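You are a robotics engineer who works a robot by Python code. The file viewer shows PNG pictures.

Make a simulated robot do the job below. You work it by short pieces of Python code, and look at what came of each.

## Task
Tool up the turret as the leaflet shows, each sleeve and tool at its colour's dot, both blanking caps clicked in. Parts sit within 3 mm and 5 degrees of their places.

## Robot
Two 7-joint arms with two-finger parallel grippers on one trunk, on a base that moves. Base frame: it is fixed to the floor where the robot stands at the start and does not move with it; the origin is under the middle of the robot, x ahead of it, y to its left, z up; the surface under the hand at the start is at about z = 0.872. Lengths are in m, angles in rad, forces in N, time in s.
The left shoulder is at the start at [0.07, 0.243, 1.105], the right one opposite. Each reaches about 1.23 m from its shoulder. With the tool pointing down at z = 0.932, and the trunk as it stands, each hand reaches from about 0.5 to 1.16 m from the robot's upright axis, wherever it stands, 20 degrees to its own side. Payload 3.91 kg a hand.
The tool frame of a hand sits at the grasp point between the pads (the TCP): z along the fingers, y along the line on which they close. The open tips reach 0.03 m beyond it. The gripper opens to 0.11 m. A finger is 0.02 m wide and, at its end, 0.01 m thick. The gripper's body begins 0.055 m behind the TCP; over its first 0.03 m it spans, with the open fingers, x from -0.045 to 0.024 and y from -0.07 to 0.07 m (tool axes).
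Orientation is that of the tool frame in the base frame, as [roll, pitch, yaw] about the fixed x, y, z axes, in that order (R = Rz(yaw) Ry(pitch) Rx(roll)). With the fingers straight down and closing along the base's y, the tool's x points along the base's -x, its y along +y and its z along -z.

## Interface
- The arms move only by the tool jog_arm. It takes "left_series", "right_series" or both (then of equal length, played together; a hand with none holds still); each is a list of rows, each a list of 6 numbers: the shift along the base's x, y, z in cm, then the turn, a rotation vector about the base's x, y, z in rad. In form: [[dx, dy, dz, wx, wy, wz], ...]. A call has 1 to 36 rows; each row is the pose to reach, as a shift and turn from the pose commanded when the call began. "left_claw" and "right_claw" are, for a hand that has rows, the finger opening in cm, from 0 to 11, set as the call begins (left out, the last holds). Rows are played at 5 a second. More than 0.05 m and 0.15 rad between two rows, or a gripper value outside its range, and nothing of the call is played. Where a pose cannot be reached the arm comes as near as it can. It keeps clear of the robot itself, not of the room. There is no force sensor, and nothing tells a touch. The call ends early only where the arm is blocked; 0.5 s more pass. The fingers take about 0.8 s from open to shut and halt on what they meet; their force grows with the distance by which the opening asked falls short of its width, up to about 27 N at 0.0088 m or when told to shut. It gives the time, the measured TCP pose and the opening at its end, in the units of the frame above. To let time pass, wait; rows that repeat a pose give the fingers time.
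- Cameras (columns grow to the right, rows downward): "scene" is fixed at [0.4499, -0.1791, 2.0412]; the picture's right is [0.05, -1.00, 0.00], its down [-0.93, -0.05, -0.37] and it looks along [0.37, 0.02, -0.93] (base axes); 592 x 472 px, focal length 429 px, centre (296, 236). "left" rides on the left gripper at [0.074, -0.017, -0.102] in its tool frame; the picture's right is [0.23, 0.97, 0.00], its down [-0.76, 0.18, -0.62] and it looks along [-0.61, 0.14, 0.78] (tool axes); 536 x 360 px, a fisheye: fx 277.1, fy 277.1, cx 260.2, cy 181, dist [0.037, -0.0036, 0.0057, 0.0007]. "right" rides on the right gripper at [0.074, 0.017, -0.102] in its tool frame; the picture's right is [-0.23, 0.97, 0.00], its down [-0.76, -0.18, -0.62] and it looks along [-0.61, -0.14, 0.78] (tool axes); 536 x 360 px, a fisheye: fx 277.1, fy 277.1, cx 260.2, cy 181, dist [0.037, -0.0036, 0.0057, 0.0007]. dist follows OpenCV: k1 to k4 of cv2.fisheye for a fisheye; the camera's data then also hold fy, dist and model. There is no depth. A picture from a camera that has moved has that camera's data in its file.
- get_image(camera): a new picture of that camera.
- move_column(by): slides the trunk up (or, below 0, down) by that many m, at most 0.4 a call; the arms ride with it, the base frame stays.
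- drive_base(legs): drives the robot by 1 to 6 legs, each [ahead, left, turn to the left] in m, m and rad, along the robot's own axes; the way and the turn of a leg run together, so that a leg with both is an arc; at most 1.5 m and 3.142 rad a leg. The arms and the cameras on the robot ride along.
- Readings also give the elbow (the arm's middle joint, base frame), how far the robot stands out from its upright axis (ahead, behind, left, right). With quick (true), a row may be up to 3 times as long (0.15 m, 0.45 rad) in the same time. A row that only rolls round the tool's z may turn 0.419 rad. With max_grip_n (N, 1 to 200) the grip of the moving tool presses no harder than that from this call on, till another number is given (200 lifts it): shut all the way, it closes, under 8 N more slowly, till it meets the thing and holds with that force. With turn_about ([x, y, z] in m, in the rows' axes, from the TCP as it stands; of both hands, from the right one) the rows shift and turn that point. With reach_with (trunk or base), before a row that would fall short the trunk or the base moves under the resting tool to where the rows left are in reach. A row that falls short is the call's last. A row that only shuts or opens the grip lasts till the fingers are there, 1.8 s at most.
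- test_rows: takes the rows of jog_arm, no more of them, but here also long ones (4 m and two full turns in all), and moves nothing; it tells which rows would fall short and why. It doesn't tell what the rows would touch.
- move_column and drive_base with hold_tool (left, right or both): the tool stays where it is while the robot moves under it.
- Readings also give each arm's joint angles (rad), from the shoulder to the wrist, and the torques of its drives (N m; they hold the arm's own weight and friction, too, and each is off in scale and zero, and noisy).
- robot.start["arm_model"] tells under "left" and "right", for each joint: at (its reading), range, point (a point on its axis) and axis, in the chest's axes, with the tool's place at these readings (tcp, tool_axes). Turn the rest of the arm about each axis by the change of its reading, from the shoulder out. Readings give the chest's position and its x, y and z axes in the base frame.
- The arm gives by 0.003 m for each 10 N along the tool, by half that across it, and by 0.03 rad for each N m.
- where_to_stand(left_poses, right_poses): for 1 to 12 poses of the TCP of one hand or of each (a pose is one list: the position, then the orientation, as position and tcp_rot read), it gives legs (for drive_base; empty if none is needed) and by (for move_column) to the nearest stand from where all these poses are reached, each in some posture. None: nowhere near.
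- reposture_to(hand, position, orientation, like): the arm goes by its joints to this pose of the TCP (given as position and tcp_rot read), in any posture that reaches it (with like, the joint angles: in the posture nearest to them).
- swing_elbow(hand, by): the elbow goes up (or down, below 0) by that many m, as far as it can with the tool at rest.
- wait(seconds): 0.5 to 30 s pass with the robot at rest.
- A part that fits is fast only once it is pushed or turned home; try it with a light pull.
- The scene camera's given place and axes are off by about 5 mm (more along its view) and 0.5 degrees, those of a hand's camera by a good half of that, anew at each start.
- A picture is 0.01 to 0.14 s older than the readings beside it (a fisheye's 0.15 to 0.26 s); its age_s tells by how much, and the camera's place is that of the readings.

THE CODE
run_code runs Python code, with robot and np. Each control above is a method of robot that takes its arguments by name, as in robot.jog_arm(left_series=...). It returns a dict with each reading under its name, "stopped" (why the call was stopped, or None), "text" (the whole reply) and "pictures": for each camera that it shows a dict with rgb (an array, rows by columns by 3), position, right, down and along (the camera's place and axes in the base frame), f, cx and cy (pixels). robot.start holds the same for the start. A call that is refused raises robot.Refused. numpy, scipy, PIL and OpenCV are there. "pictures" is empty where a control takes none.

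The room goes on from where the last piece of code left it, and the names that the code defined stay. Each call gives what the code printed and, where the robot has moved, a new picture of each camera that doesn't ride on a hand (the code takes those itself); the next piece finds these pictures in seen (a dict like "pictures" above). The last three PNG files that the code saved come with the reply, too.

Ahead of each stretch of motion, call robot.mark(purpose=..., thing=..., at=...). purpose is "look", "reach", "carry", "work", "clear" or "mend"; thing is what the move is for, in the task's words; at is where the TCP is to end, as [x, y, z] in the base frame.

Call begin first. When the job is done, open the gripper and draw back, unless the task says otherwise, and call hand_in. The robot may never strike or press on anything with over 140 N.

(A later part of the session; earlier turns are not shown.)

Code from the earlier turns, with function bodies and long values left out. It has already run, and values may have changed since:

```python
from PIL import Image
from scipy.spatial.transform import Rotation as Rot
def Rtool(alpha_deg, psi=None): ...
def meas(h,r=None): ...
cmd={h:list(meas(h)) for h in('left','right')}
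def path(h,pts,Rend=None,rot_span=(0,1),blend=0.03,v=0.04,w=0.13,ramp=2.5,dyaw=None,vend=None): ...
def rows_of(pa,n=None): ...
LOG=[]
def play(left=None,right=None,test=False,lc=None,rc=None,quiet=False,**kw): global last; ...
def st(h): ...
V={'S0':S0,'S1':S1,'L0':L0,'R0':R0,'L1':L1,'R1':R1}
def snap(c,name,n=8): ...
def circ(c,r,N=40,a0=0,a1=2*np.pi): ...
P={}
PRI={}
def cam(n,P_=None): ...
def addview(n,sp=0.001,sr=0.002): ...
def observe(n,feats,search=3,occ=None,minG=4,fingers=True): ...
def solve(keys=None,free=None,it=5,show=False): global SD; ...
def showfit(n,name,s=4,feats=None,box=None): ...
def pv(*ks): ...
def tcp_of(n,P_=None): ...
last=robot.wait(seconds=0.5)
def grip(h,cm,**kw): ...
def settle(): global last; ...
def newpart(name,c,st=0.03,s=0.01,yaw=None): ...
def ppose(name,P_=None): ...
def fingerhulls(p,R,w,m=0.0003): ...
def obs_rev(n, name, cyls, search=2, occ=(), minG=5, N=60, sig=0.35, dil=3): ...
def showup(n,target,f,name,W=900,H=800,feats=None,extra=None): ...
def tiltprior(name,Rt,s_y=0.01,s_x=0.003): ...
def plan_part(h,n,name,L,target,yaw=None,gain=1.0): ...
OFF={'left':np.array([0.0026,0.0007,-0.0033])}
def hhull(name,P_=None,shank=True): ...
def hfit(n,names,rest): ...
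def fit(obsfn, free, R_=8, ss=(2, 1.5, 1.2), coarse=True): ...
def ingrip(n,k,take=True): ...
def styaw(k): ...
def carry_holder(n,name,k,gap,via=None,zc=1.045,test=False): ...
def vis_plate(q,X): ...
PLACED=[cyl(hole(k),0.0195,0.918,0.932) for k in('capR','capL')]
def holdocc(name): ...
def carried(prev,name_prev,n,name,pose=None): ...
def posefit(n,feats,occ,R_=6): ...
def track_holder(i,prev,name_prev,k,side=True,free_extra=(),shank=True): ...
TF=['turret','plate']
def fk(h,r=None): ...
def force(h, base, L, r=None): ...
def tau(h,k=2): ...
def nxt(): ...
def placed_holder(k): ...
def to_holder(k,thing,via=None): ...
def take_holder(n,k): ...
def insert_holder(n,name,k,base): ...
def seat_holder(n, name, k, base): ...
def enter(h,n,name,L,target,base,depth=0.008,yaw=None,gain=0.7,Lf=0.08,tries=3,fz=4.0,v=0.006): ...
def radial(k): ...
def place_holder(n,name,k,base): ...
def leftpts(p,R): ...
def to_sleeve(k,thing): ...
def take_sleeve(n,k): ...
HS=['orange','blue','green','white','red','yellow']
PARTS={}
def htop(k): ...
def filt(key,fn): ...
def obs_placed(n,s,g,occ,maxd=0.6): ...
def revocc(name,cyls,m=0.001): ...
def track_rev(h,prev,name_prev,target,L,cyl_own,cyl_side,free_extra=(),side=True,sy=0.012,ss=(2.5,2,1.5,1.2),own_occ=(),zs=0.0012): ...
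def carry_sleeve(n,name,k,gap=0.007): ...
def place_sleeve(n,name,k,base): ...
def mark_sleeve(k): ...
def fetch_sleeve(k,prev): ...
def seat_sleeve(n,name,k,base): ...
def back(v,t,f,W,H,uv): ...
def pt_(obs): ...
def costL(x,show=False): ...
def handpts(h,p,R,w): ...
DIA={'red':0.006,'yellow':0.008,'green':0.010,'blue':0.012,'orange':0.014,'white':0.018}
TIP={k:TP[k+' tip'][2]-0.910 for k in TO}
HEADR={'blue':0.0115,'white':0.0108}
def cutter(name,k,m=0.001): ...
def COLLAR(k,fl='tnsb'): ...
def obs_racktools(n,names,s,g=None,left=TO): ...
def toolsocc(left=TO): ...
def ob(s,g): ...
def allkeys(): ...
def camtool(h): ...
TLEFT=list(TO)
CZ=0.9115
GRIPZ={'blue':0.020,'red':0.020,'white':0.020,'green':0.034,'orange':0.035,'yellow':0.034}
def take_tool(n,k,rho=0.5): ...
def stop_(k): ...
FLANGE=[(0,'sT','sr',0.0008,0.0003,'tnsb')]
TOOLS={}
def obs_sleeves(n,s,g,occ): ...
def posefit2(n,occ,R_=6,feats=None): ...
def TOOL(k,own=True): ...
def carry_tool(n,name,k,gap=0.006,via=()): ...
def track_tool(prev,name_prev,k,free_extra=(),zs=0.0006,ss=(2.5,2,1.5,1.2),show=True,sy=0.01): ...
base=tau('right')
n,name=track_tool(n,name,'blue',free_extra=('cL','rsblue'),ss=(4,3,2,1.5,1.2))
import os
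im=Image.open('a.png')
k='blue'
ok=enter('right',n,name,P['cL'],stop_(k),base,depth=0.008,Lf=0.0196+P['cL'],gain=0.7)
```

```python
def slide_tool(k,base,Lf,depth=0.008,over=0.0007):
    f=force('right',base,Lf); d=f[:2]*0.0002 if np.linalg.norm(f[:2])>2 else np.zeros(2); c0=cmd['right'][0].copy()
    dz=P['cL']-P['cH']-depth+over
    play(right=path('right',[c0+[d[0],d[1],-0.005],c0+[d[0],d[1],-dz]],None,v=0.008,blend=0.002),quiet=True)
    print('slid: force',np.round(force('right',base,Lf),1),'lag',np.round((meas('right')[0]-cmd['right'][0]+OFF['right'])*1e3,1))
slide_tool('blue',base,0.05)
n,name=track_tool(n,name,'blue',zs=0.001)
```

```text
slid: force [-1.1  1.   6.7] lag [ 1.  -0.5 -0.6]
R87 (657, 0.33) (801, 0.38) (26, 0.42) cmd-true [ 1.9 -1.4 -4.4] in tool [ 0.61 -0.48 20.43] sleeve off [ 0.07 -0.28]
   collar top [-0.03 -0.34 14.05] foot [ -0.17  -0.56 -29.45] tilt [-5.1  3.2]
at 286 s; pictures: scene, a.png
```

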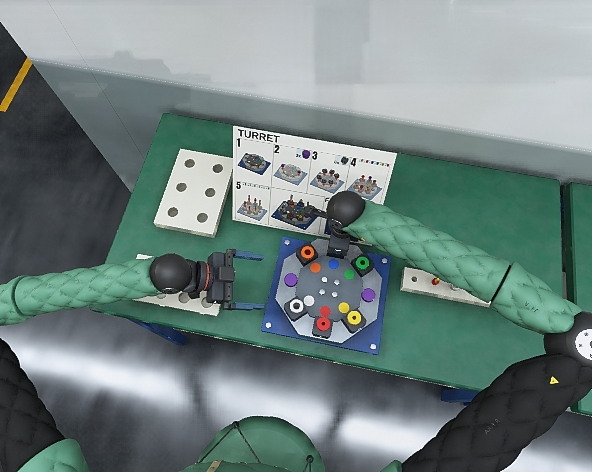

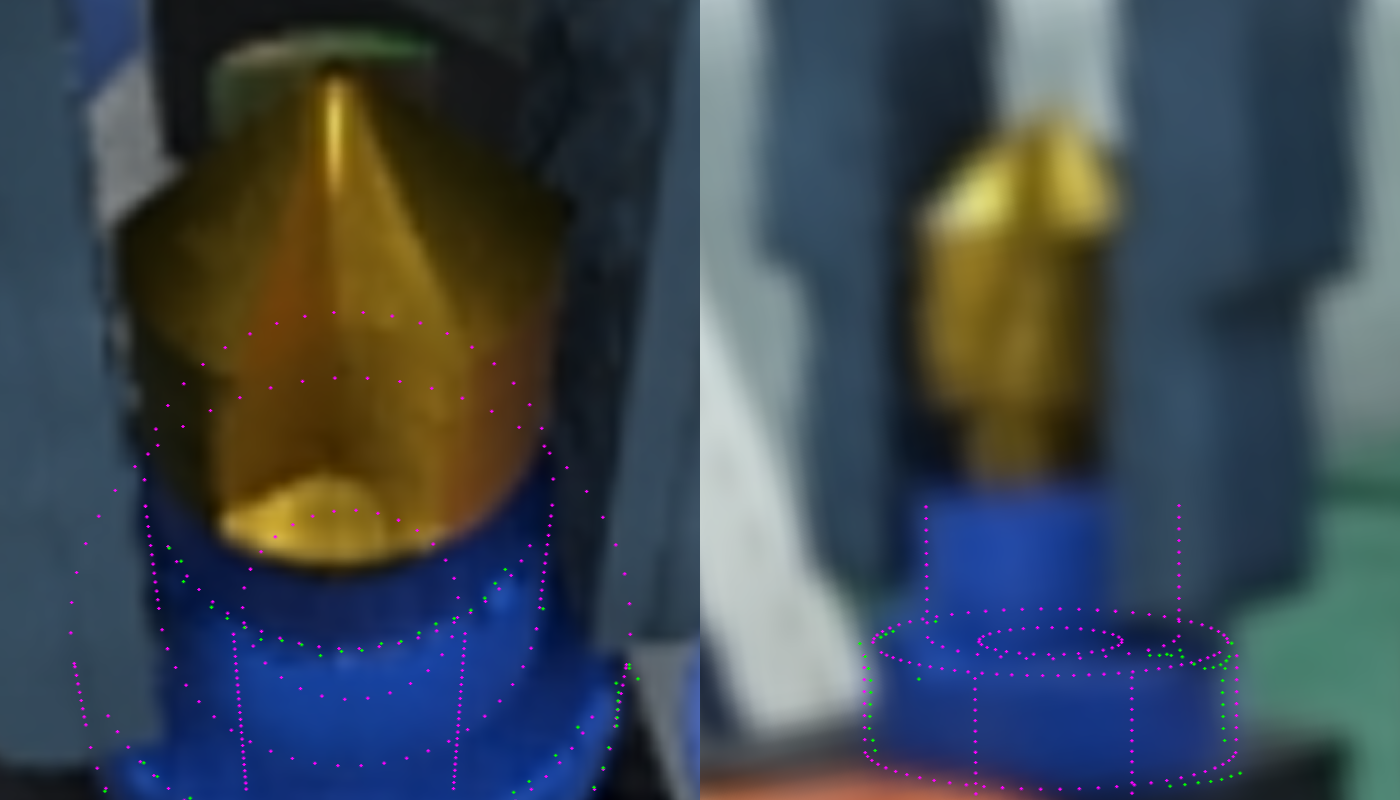

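```python
def record_tool(k):
    nm='T'+k; newpart(nm,stop_(k)+[0,0,0.014],s=0.001)
    TOOLS[k]=revocc(nm,COLLAR(k),0.001)+cutter(nm,k); PARTS[k]=PARTS[k]+TOOLS[k]
def tipz(k): return stop_(k)[2]+0.014+TIP[k]
def to_tool(kprev,k,op,via=(),hov=0.022,test=False,zc=None):
    c=ppose('k'+k)[0]; g=np.array([c[0],c[1],CZ+GRIPZ[k]]); c0=cmd['right'][0].copy()
    zc=zc or tipz(kprev)+0.03+0.012; h=g+OFF['right']+[0,0,hov]
    za=max(CZ+TIP[k]+0.03+0.015,h[2]+0.02)
    pts=[[c0[0],c0[1],zc+0.008]]+[[v[0],v[1],v[2] if len(v)>2 else zc] for v in via]+[[h[0],h[1],za+0.01],h]
    pa=path('right',pts,Rtool(90),blend=[0.025]+[0.06]*len(via)+[0.025],ramp=3)
    if test: play(right=pa,test=True); return pa
    robot.mark(purpose='clear',thing=kprev+' tool',at=[c0[0],c0[1],zc]); grip('right',op,quiet=True); record_tool(kprev)
    robot.mark(purpose='reach',thing=k+' tool',at=list(g))
    play(right=pa,quiet=True); settle()
def hover_fit(k):
    n='R%d'%nxt(); snap('right',n); addview(n,0.002,0.0015); j=TLEFT.index(k); names=TLEFT[j:j+2]
    def ob(s,g_):
        observe(n,['rackT','plate'],s,occ=toolsocc(TLEFT)+PLACED,minG=6 if g_ is None else g_)
        return [(n,'rackT'),(n,'plate')]+obs_racktools(n,names,s,g_,TLEFT)
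    o=fit(ob,lambda a:a.startswith(f'v{n}_'),R_=9); pt,Rt=tcp_of(n)
    print(n,o[1:],'cmd-true',np.round((cmd['right'][0]-pt)*1e3,1),'tool in hand frame',np.round(Rt.inv().apply(ppose('k'+k)[0]-pt)*1e3,1))
    Image.fromarray(showup(n,ppose('k'+k)[0],1100,None,1100,800,feats=['rackT']+['k'+x for x in names])).save('a.png')
    return n
pa=to_tool('blue','red',3.8,via=[(0.81,-0.44,1.04)],test=True)
print(np.round(cmd['right'][0]+rows_of(pa,pa['n'])[:,:3]/100,3))
```

```text
13 rows; every row is in reach
[[ 0.86  -0.27   0.999]
 [ 0.86  -0.27   1.018]
 [ 0.86  -0.272  1.05 ]
 [ 0.85  -0.306  1.058]
 [ 0.839 -0.343  1.053]
 [ 0.828 -0.38   1.048]
 [ 0.817 -0.417  1.042]
 [ 0.809 -0.454  1.031]
 [ 0.802 -0.489  1.018]
 [ 0.796 -0.524  1.002]
 [ 0.793 -0.543  0.977]
 [ 0.793 -0.543  0.957]
 [ 0.793 -0.543  0.951]]
at 286 s; pictures: scene
```

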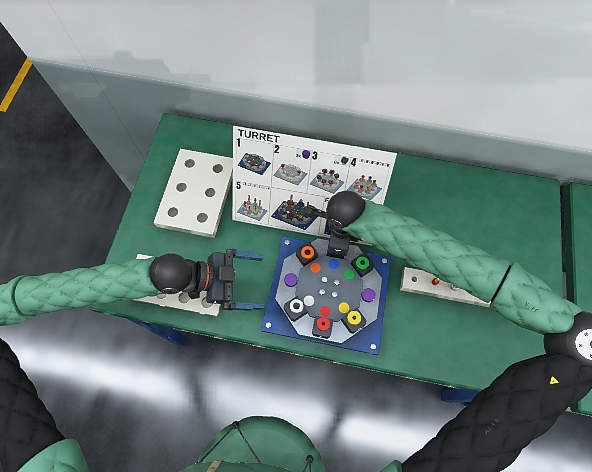

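```python
to_tool('blue','red',3.8,via=[(0.81,-0.44,1.04)]); n=hover_fit('red')
m='L%d'%nxt(); snap('left',m); addview(m,0.0012,0.0015); posefit2(m,[],4)
Image.fromarray(showup(m,stop_('blue')+[0,0,0.02],2600,None,700,800,feats=['ublue'],extra=circ(stop_('blue')+[0,0,0.014],P['rcblue'],30)[0])).save('b.png')
```

```text
R88 (136, 0.27) cmd-true [ 1.5 -1.1 -2.8] tool in hand frame [ 0.2 -1.2 41.6]
at 290 s; pictures: scene, a.png, b.png
```

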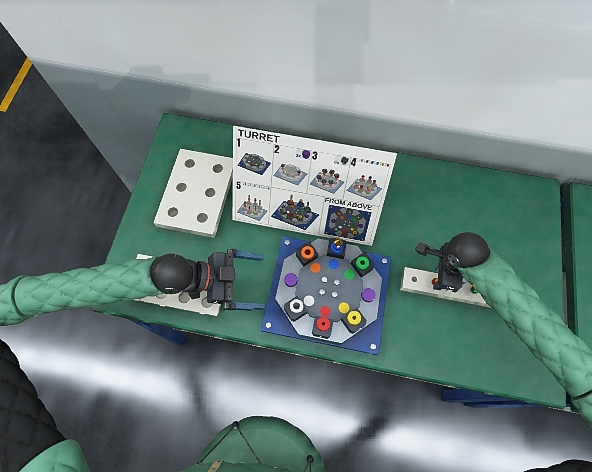

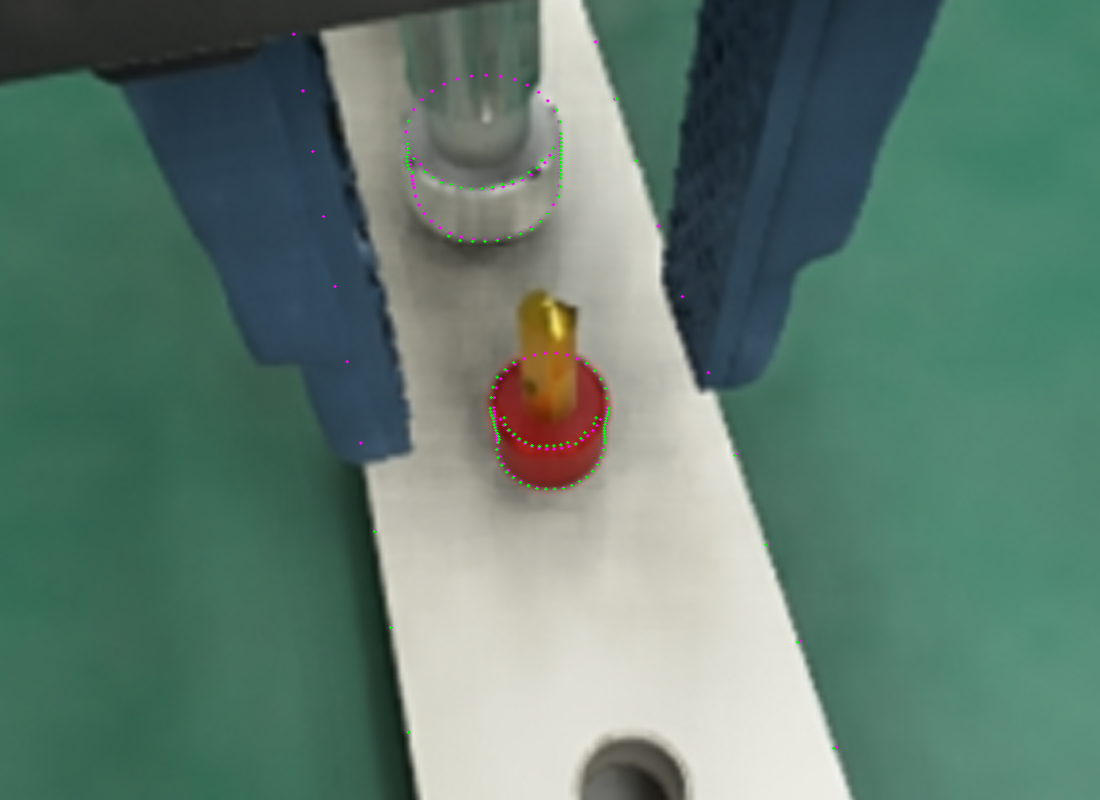

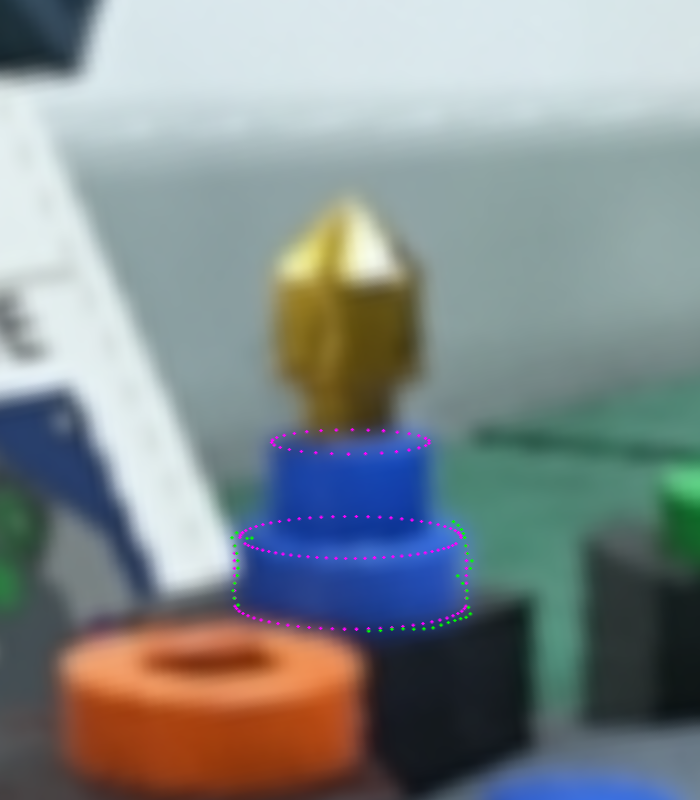

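```python
n,name=take_tool(n,'red')
print('rack hole depth: foot z',CZ-P['cL'])
```

```text
width 0.017 force [-0.2  0.1 -0.9]
R90 (35, 0.25) (51, 0.36) cmd-true [ 1.9 -1.3 -3.8] in tool [-0.38 -0.04 20.93]
rack hole depth: foot z 0.8680003217492349
at 292 s; pictures: scene
```

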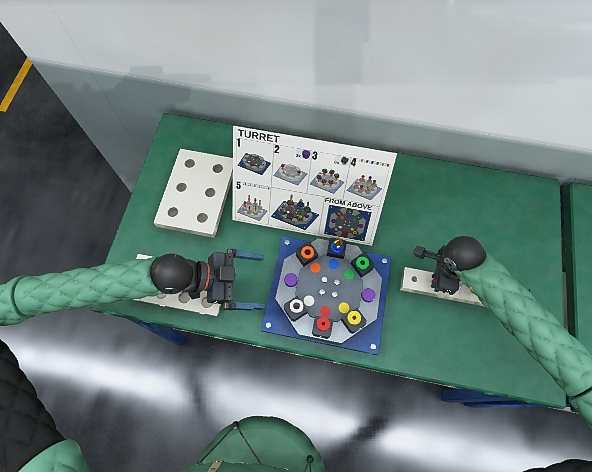

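```python
carry_tool(n,name,'red'); base=tau('right'); st('right')
n,name=track_tool(n,name,'red',free_extra=('rsred',)); print(P['rsred'])
```

```text
right t 296.9 pos [ 0.6526 -0.2359  1.0297] err mm [-0.4  1.2  0.1] rot mrad [-2.6  3.   0.6] w 0.017 
   q [2.199, 0.948, -1.983, 2.409, -1.251, 1.391, -0.061] tau [47.04, -9.35, 17.6, -7.97, -0.14, 0.03, 0.33] chest z 1.1112
R91 (701, 0.23) (836, 0.37) (168, 0.2) cmd-true [ 0.2 -1.7 -3.1] in tool [-0.52 -0.26 21.21] sleeve off [ 0.13 -0.12]
   collar top [ 2.07  0.25 49.48] foot [2.19 0.41 5.98] tilt [ 3.6 -2.8]
0.003915255294296214
at 297 s; pictures: scene, a.png
```

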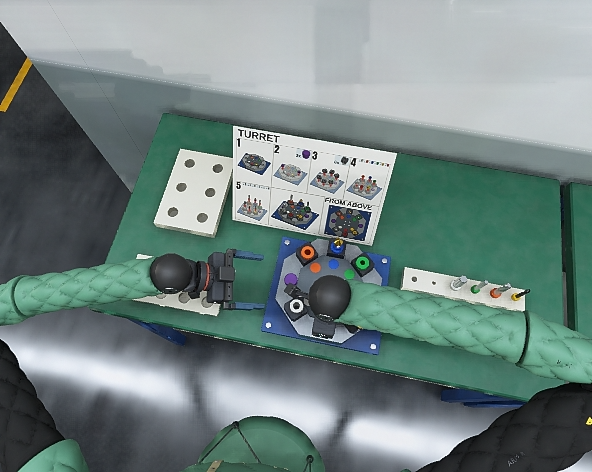

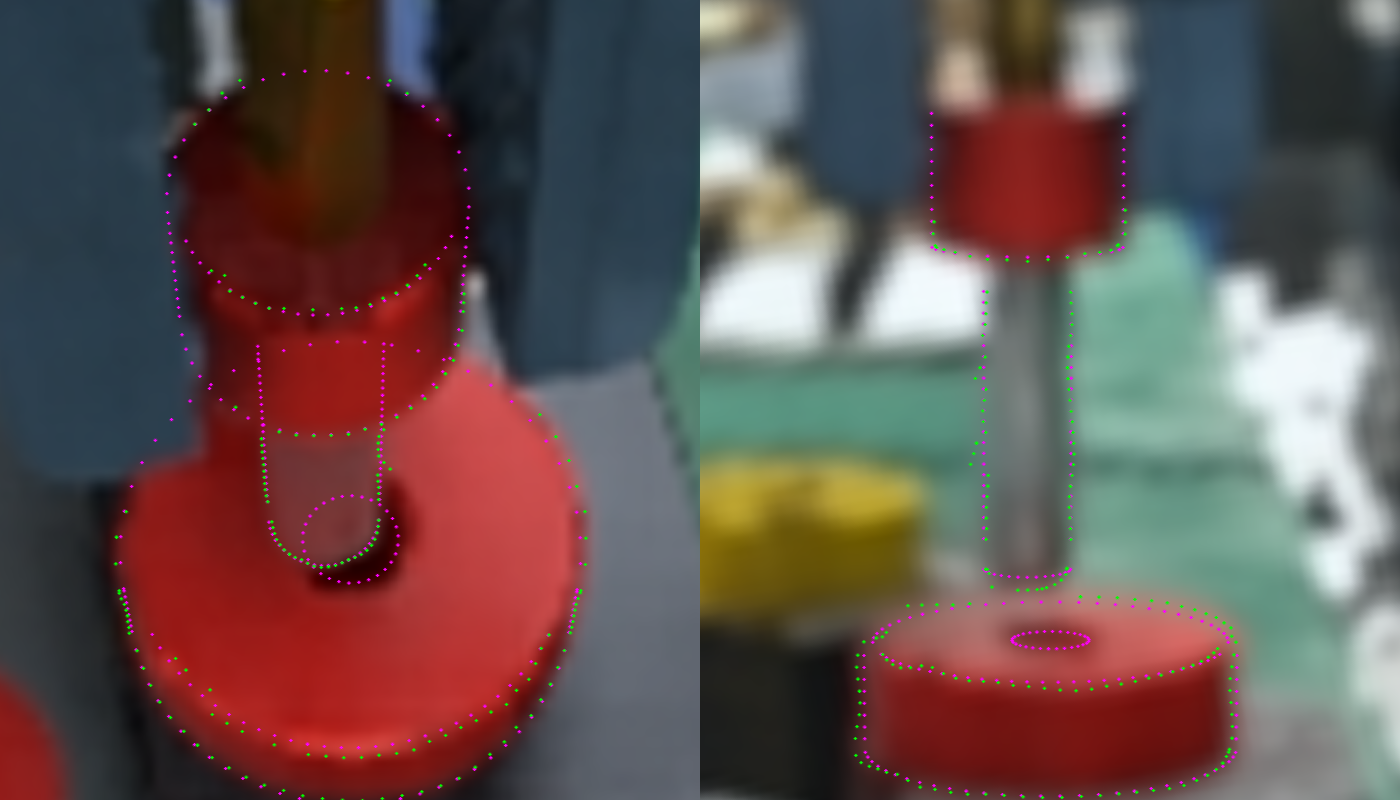

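```python
def seat_tool(n,name,k,base,gain=0.7):
    pt,Rt=tcp_of(n); relz=Rt.inv().apply(ppose(name)[0]-pt)[2]
    robot.mark(purpose='carry',thing=k+' tool',at=list(stop_(k)+[0,0,0.014+relz]))
    ok=enter('right',n,name,P['cL'],stop_(k),base,depth=0.008,Lf=relz+P['cL'],gain=gain)
    if ok: slide_tool(k,base,relz+0.03)
    else: print('NOT IN'); settle()
    return track_tool(n,name,k,zs=0.001)
n,name=seat_tool(n,name,'red',base)
```

```text
enter: force [ 1.9 -0.9 24. ] z lag 5.5
enter: force [-0.8 -0.3 24.9] z lag 5.4
NOT IN
R92 (682, 0.23) (828, 0.39) (126, 0.33) cmd-true [ 1.  -1.3 -9.8] in tool [-1.9  -0.22 21.43] sleeve off [ 0.22 -0.14]
   collar top [ 1.88 -1.79 41.25] foot [ 1.83 -1.08 -2.24] tilt [16.3  1.3]
at 300 s; pictures: scene, a.png
```

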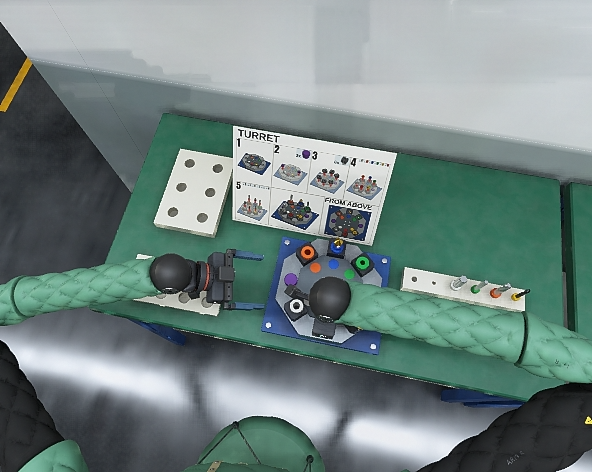

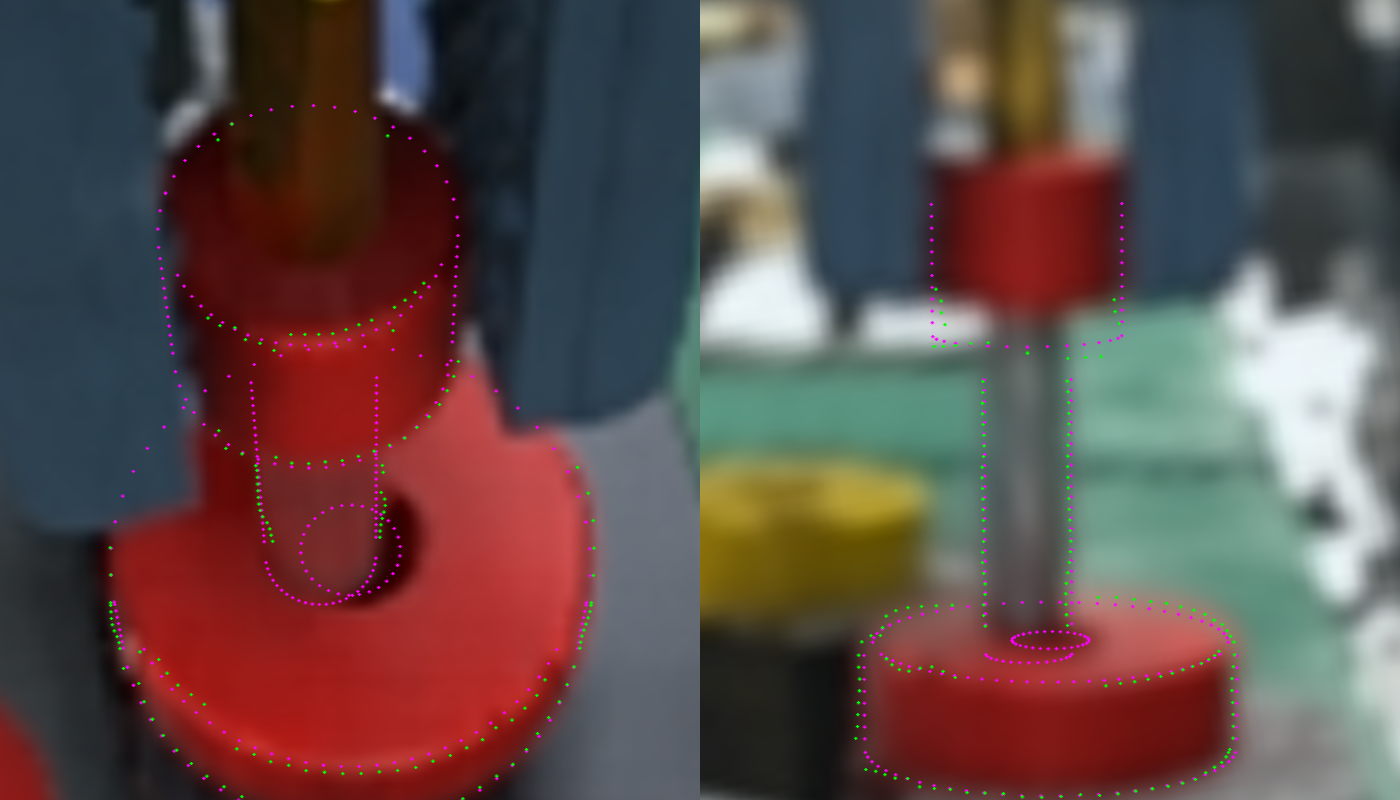

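```python
def refit_tool(n,name,k,ztop,zs=0.001,free_extra=(),sy=0.02,ss=(3,2.5,2,1.5,1.2)):
    m='L'+n[1:]; target=stop_(k); pt,Rt=tcp_of(n); fh=fingerhulls(pt,Rt,last['right_width'])
    P[name+'z']=target[2]+ztop; PRI[name+'z']=(P[name+'z'],zs); q=cam(m)
    so=fh+sum([v for k_,v in PARTS.items() if np.linalg.norm((htop(k_)-q['position'])[:2])<np.linalg.norm((target-q['position'])[:2])-0.02],[])
    def ob(s,g):
        ks=[obs_rev(n,name,TOOL(k),s,fh+cutter(name,k,0.0005),dil=1,N=48),obs_rev(m,name,TOOL(k,False),s,so,N=30,dil=1,sig=0.45)]
        for key in ks: filt(key,lambda X:X[:,2]>target[2]+0.0007)
        return ks
    o3=fit(ob,lambda a:a[:-1]==name or a in free_extra,coarse=False,ss=ss); c,R=ppose(name)
    print(o3[1:],'in tool',np.round(Rt.inv().apply(c-pt)*1e3,2),'collar top',np.round((c-target)*1e3,2),'foot',np.round((c+R.apply([0,0,-P['cL']])-target)*1e3,2),'tilt',np.round([P[name+'a']*1e3,P[name+'b']*1e3],1))
    ex=circ(target,P['rs'+k]+0.0005,30)[0]; d=np.linalg.norm(target-q['position'])
    Image.fromarray(np.hstack([showup(n,target+[0,0,0.022],2600,None,700,800,feats=[name,'u'+k],extra=ex),showup(m,target+[0,0,0.022],d*11000,None,700,800,feats=[name,'u'+k],extra=ex)])).save('a.png')
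P['cL']=0.0442
P[name+'y']+=0.002; P[name+'a']=0.0
refit_tool(n,name,'red',0.0443)
for e in LOG[-5:]: print(np.round(e[0]['right'][0]*1e3,1), np.round(np.array(e[1]['right_position'])*1e3,1) if 'right_position' in e[1] else list(e[1])[:12])
```

```text
(161, 0.21) in tool [-0.48 -0.14 17.99] collar top [ 2.17 -0.41 44.69] foot [2.21 0.22 0.49] tilt [14.2 -0.9]
[ 792.7 -543.2  928.7] [ 790.1 -541.4  928.8]
[ 792.7 -543.2  928.7] [ 790.2 -541.4  928.8]
[ 653.  -237.1 1029.6] [ 652.5 -235.8 1029.8]
[ 653.  -237.2 1015.9] [ 652.2 -236.7 1022.5]
[ 653.8 -237.5 1014.9] [ 651.7 -236.1 1021.4]
at 300 s; pictures: a.png
```

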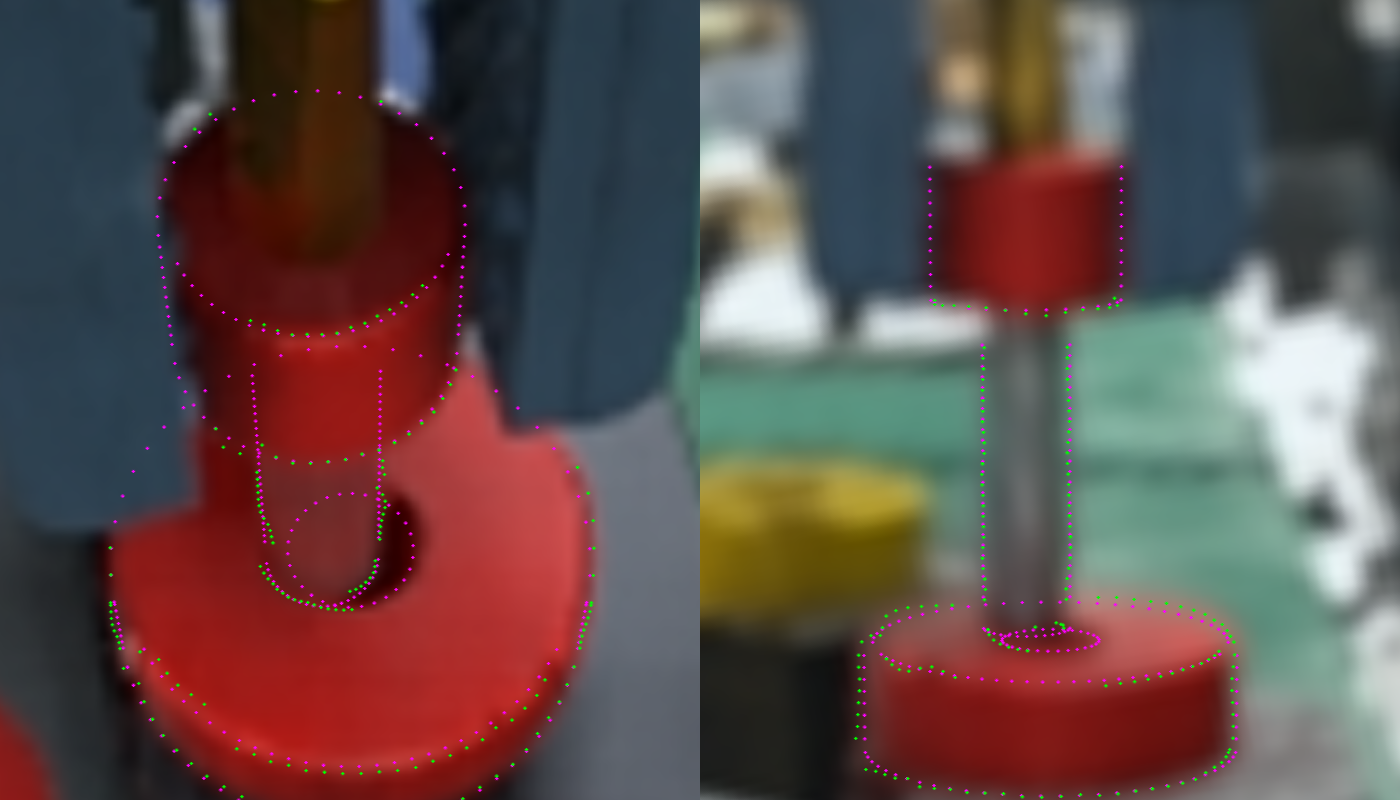

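```python
robot.mark(purpose='mend',thing='red tool',at=list(stop_('red')+[0,0,0.014+0.018]))
c0=cmd['right'][0].copy()
play(right=path('right',[c0+[-0.0005,0,0.008],c0+[-0.0026,0.0,0.0093]],None,v=0.006,blend=0.002),quiet=True); settle(); st('right')
base=tau('right')
n,name=track_tool(n,name,'red',sy=0.02)
```

```text
right t 301.1 pos [ 0.6487 -0.2361  1.0266] err mm [-2.5  1.4  2.4] rot mrad [ 2.  -1.7  2. ] w 0.0165 
   q [2.199, 0.949, -1.99, 2.416, -1.258, 1.386, -0.058] tau [47.41, -9.02, 18.12, -7.27, -0.11, 0.01, 0.35] chest z 1.1142
R93 (714, 0.23) (847, 0.38) (161, 0.19) cmd-true [ 1.  -1.  -5.1] in tool [-0.54 -0.21 18.06] sleeve off [ 0.1  -0.25]
   collar top [-0.36 -0.69 49.17] foot [-0.35 -0.27  4.97] tilt [ 9.5 -0.1]
at 301 s; pictures: scene, a.png
```

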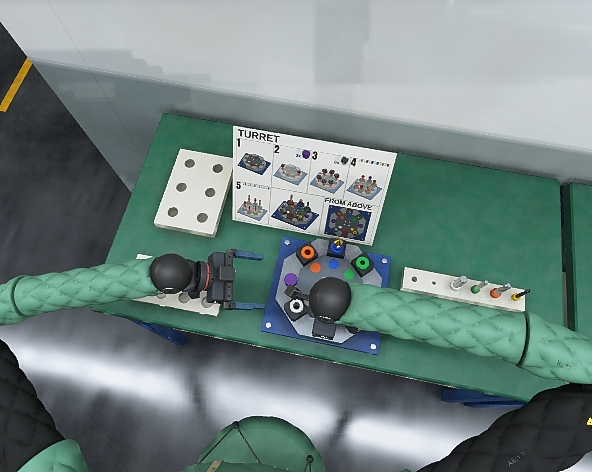

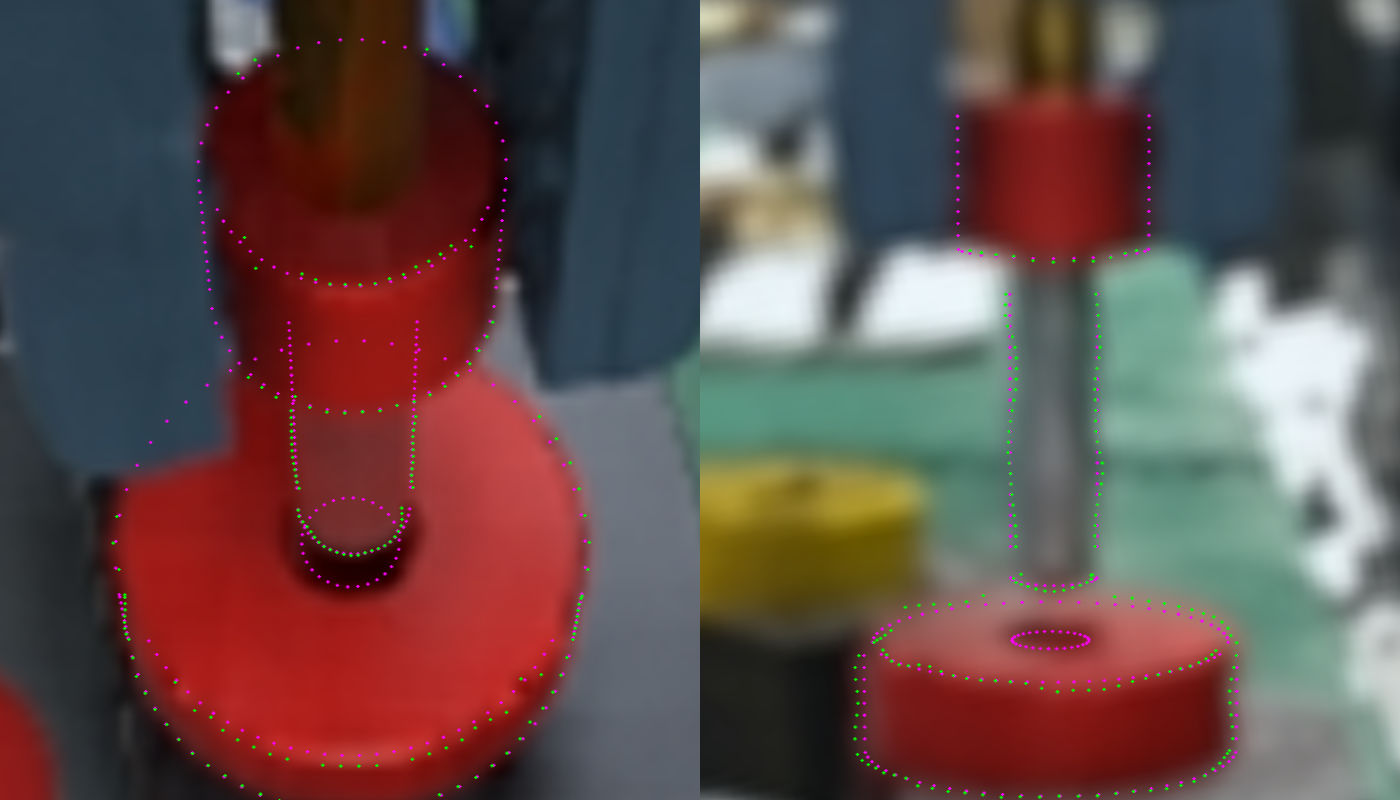

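```python
OFF['right']=np.array([0.0011,-0.0013,-0.0032]); RHO=0.4
def enter(h,n,name,L,target,base,depth=0.006,yaw=None,gain=0.7,Lf=0.08,v=0.006):
    p,R=plan_part(h,n,name,L,np.array(target)+[0,0,0.003],yaw=yaw,gain=gain)
    c0=cmd[h][0].copy(); z0=min(c0[2]-0.0005,p[2]+0.002); print('correction',np.round((p-c0)[:2]*1e3,2))
    play(**{h:path(h,[[p[0],p[1],z0],p+[0,0,-0.003-depth]],R,v=v,blend=0.002,rot_span=(0,0.35))},quiet=True)
    f=force(h,base,Lf); ez=(meas(h)[0]-cmd[h][0])[2]*1e3; print('enter: force',np.round(f,1),'z lag',round(ez,1))
    return not(f[2]+1.8*ez>11)
def seat_tool(n,name,k,base,gain=0.7,mark=True,depth=0.006,over=0.0003):
    pt,Rt=tcp_of(n); relz=Rt.inv().apply(ppose(name)[0]-pt)[2]
    if mark: robot.mark(purpose='carry',thing=k+' tool',at=list(stop_(k)+[0,0,0.014+relz]))
    ok=enter('right',n,name,P['cL'],stop_(k),base,depth=depth,Lf=relz+P['cL'],gain=gain)
    if ok: slide_tool(k,base,relz+0.03,depth=depth,over=over)
    else: print('NOT IN'); settle()
    return track_tool(n,name,k,zs=0.001)
n,name=seat_tool(n,name,'red',base,gain=0.5)
```

```text
correction [0.43 0.4 ]
enter: force [-1.3  0.6  0.7] z lag -0.1
slid: force [0.1 0.2 0.4] lag [-0.6  0.1 -0.4]
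R94 (548, 0.24) (771, 0.38) (40, 0.23) cmd-true [ 1.  -1.4 -6.8] in tool [ 0.13 -0.08 16.72] sleeve off [ 0.21 -0.21]
   collar top [ 0.13  0.49 17.85] foot [  0.03   0.66 -26.35] tilt [3.9 2.2]
at 304 s; pictures: scene, a.png
```

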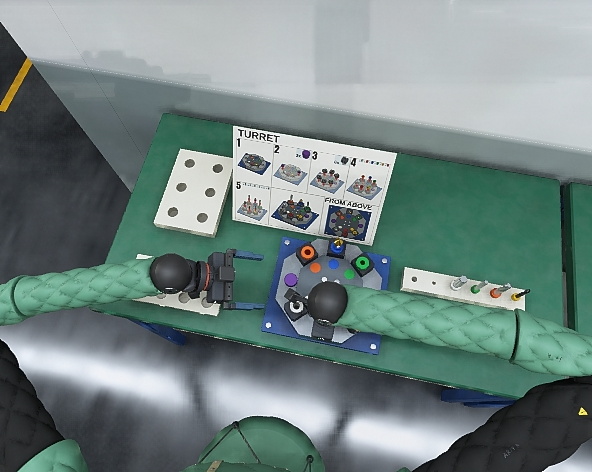

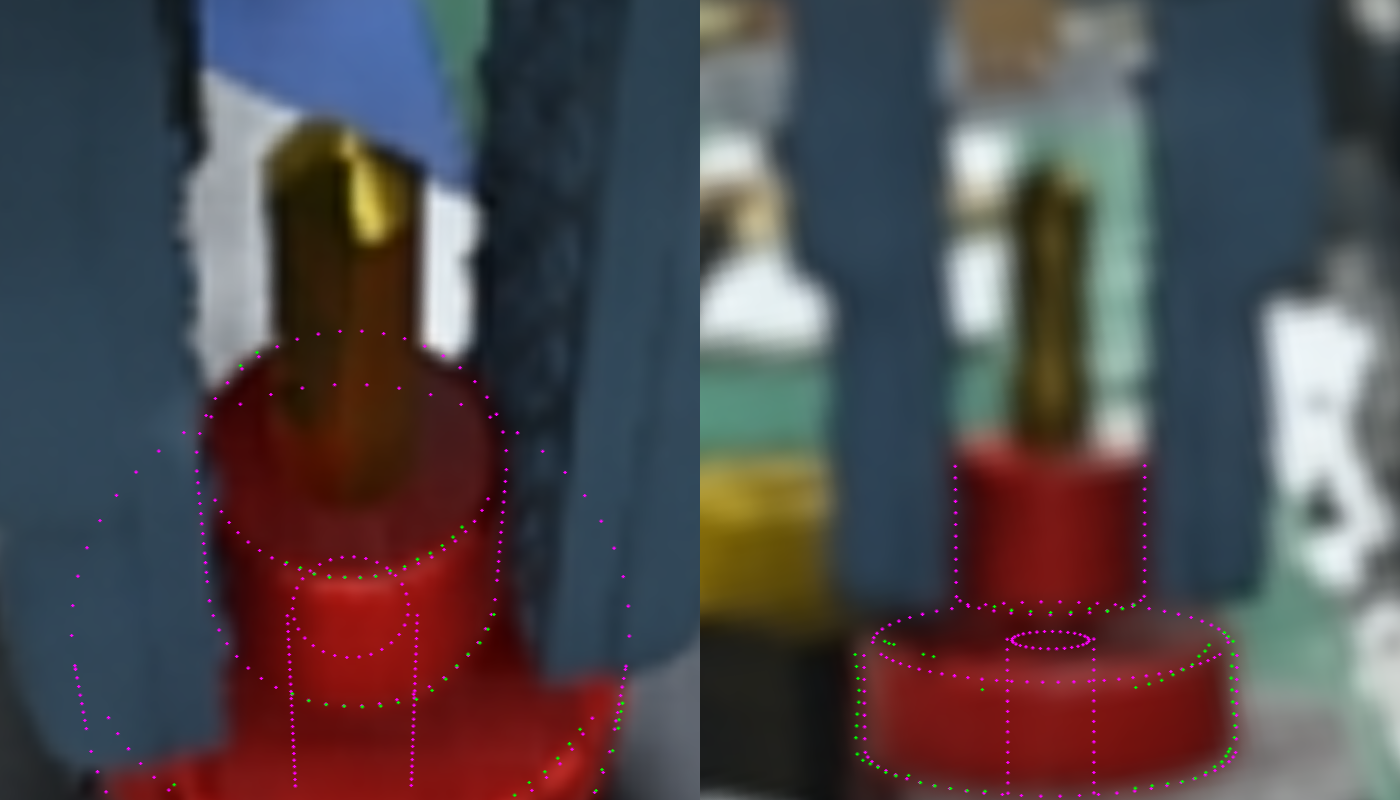

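```python
settle(); st('right'); print(np.round(force('right',base,0.05),1))
n,name=track_tool(n,name,'red',zs=0.001)
```

```text
right t 304.1 pos [ 0.6501 -0.2358  0.9926] err mm [-1.6  1.4  2.8] rot mrad [-5.5  0.6  3.9] w 0.0165 
   q [2.143, 0.939, -2.016, 2.428, -1.333, 1.36, -0.03] tau [47.63, -7.7, 17.44, -6.57, -0.12, -0.05, 0.28] chest z 1.1142
[ 0.2 -0.2 -0.2]
R95 (524, 0.26) (751, 0.37) (35, 0.26) cmd-true [ 1.  -1.8 -5. ] in tool [-0.7   0.54 18.13] sleeve off [ 0.35 -0.18]
   collar top [ 0.48 -0.06 14.65] foot [  0.42   0.01 -29.55] tilt [1.7 1.4]
at 304 s; pictures: scene, a.png
```

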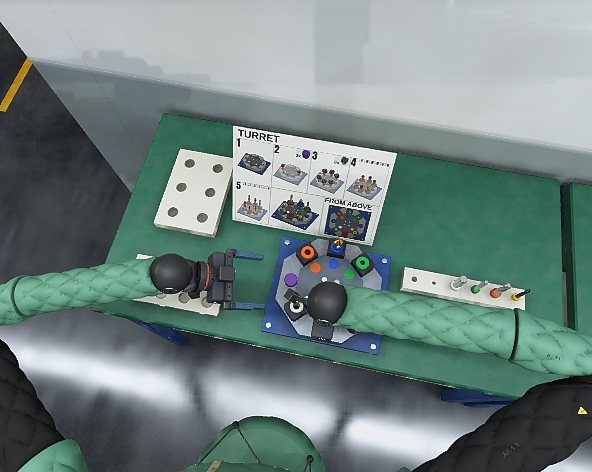

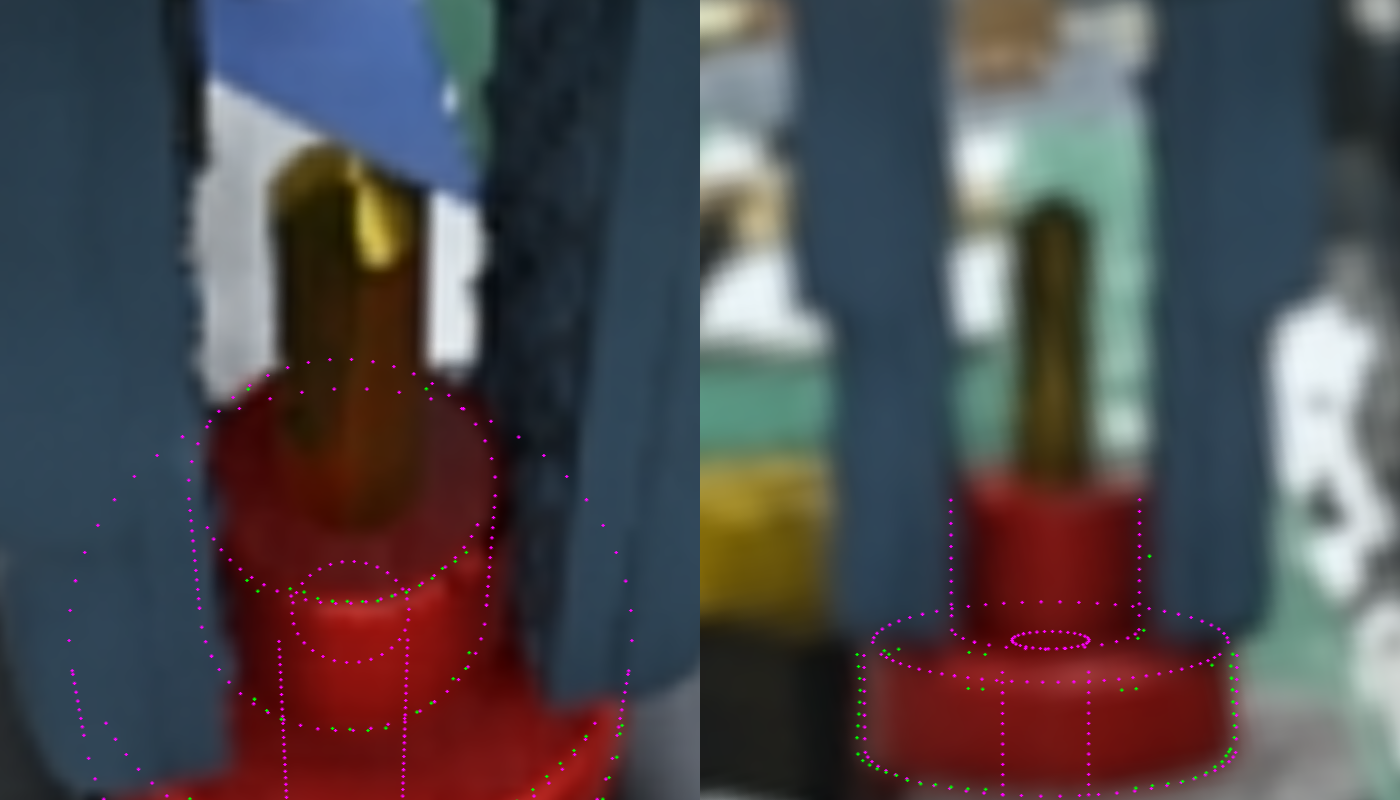

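```python
def check_placed(ks,fn='b.png'):
    m='L%d'%nxt(); snap('left',m); addview(m,0.0012,0.0015); o=posefit2(m,[],4); q=cam(m); ims=[]
    for k in ks:
        d=np.linalg.norm(stop_(k)-q['position']); c=stop_(k)
        ex=np.vstack([circ(c+[0,0,0.014],P['rc'+k],24)[0],circ(c,P['rc'+k],24)[0],[c+[0,0,0.014+TIP[k]]]])
        ims.append(showup(m,c+[0,0,0.035],d*6500,None,450,850,feats=['u'+k],extra=ex))
    Image.fromarray(np.hstack(ims)).save(fn)
to_tool('red','white',4.6,via=[(0.735,-0.465,1.04)]); n=hover_fit('white'); check_placed(['blue','red'])
```

```text
R96 (86, 0.27) cmd-true [ 3.2 -2.4 -3.1] tool in hand frame [-0.6  2.2 42.6]
at 309 s; pictures: scene, a.png, b.png
```

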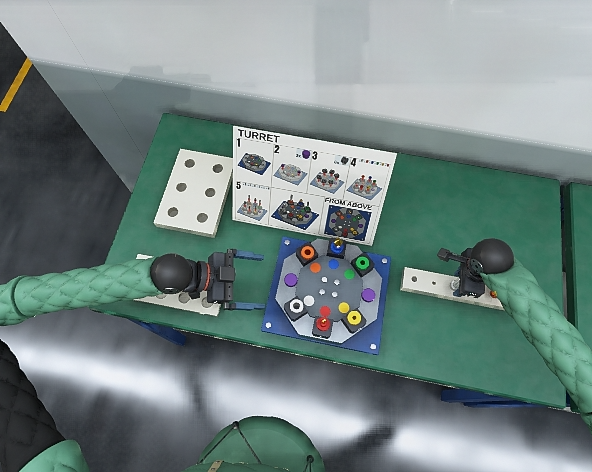

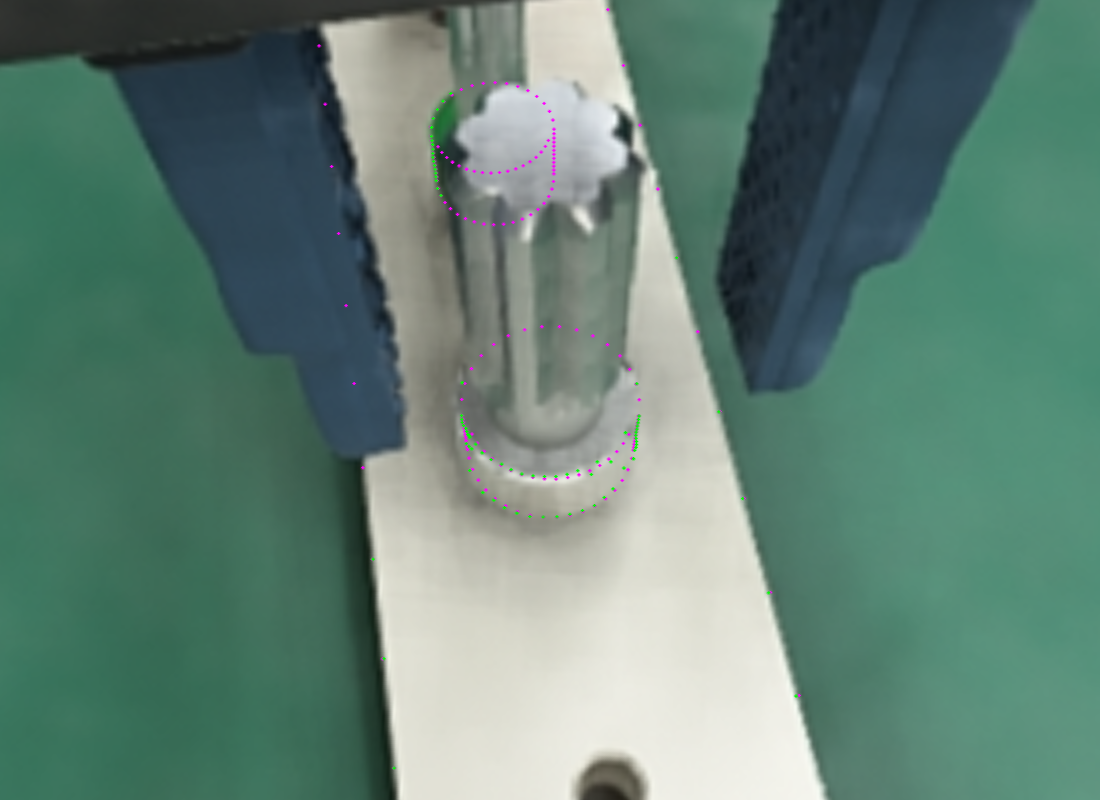

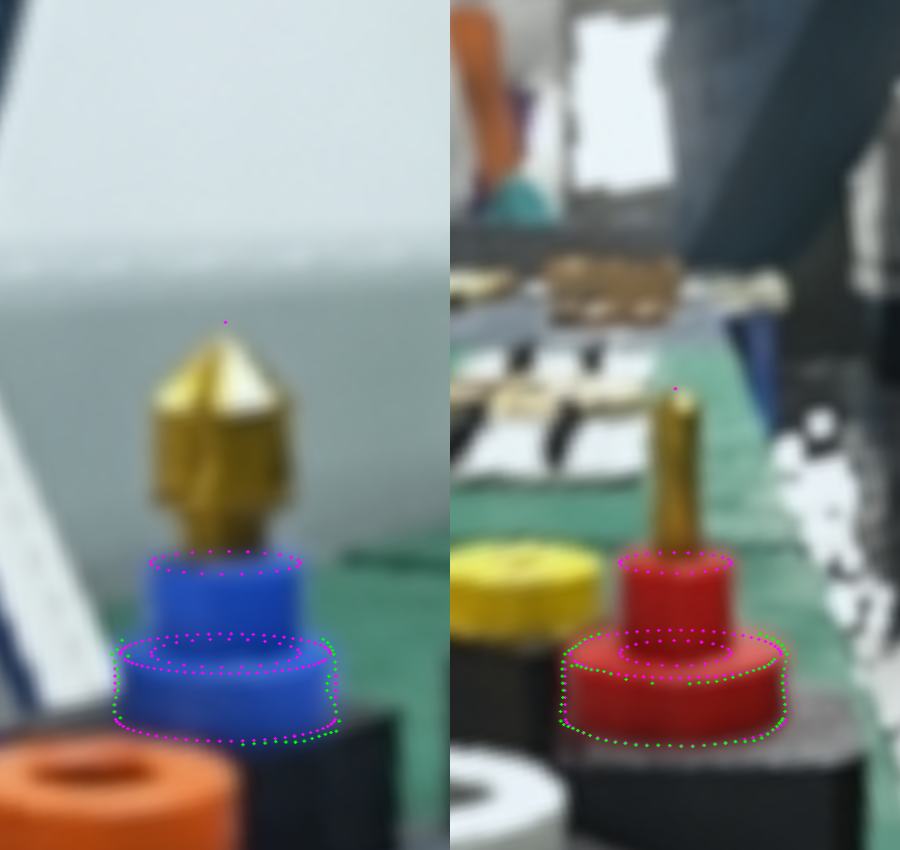

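```python
n,name=take_tool(n,'white')
def carry_path(n,name,k,gap=0.006,via=(),zc=None):
    pt,Rt=tcp_of(n); rel=Rt.inv().apply(ppose(name)[0]-pt); Rg=Rtool(90)
    tgt=stop_(k)+[0,0,P['cL']+gap]-Rg.apply(rel)+OFF['right']; c0=cmd['right'][0].copy(); zc=zc or tgt[2]+0.024-gap
    pts=[[c0[0],c0[1],zc]]+[[v[0],v[1],zc] for v in via]+[[tgt[0],tgt[1],zc],tgt]
    return path('right',pts,Rg,blend=[0.04]+[0.06]*len(via)+[0.015],ramp=3),rel
pa,rel=carry_path(n,name,'white',via=[(0.735,-0.27)]); play(right=pa,test=True)
print(np.round(cmd['right'][0]+rows_of(pa,pa['n'])[:,:3]/100,3))
```

```text
width 0.0272 force [ 0.2 -0.6  3.5]
R98 (40, 0.38) (62, 0.43) cmd-true [ 2.4  0.2 -1.4] in tool [ 2.4   0.1  18.15]
17 rows; every row is in reach
[[ 0.784 -0.598  0.935]
 [ 0.784 -0.598  0.955]
 [ 0.784 -0.598  0.988]
 [ 0.783 -0.594  1.027]
 [ 0.779 -0.562  1.045]
 [ 0.773 -0.523  1.045]
 [ 0.767 -0.483  1.045]
 [ 0.761 -0.444  1.045]
 [ 0.755 -0.405  1.045]
 [ 0.749 -0.366  1.045]
 [ 0.744 -0.327  1.045]
 [ 0.736 -0.289  1.045]
 [ 0.725 -0.251  1.045]
 [ 0.711 -0.214  1.045]
 [ 0.698 -0.184  1.045]
 [ 0.692 -0.171  1.034]
 [ 0.692 -0.171  1.027]]
at 311 s; pictures: scene
```

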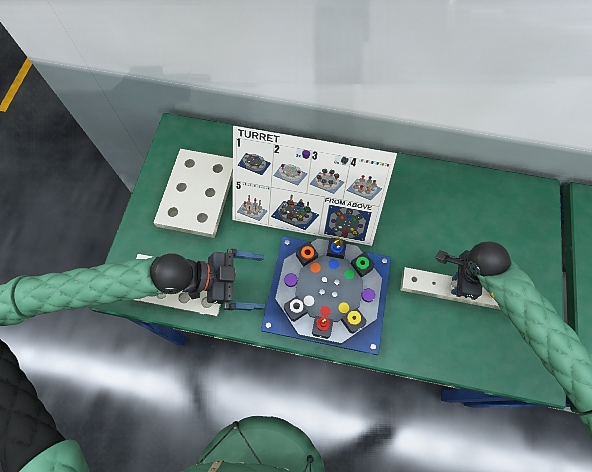

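```python
def carry_tool(n,name,k,gap=0.006,via=(),zc=None):
    pa,rel=carry_path(n,name,k,gap,via,zc)
    robot.mark(purpose='carry',thing=k+' tool',at=list(stop_(k)+[0,0,0.014+rel[2]]))
    play(right=pa,quiet=True); settle()
carry_tool(n,name,'white',gap=0.005,via=[(0.735,-0.27)]); base=tau('right'); st('right')
n,name=track_tool(n,name,'white',free_extra=('rswhite',),zs=0.0015,ss=(4,3,2.5,2,1.5,1.2)); print(P['rswhite'])
```

```text
right t 316.1 pos [ 0.6898 -0.1699  1.0266] err mm [-2.6  1.1  0.4] rot mrad [-2.2 -1.3  2.6] w 0.0272 
   q [2.159, 0.775, -1.965, 2.306, -1.243, 1.332, -0.01] tau [55.82, -5.43, 19.64, -8.78, -0.11, 0.02, 0.36] chest z 1.1122
R99 (623, 0.25) (749, 0.38) (160, 0.34) cmd-true [ 1.2 -2.4 -3.5] in tool [ 1.51 -0.22 20.3 ] sleeve off [0.15 0.01]
   collar top [-0.69  0.19 47.36] foot [-0.66 -0.25  3.16] tilt [-9.9 -0.6]
0.008867523711539007
at 316 s; pictures: scene, a.png
```

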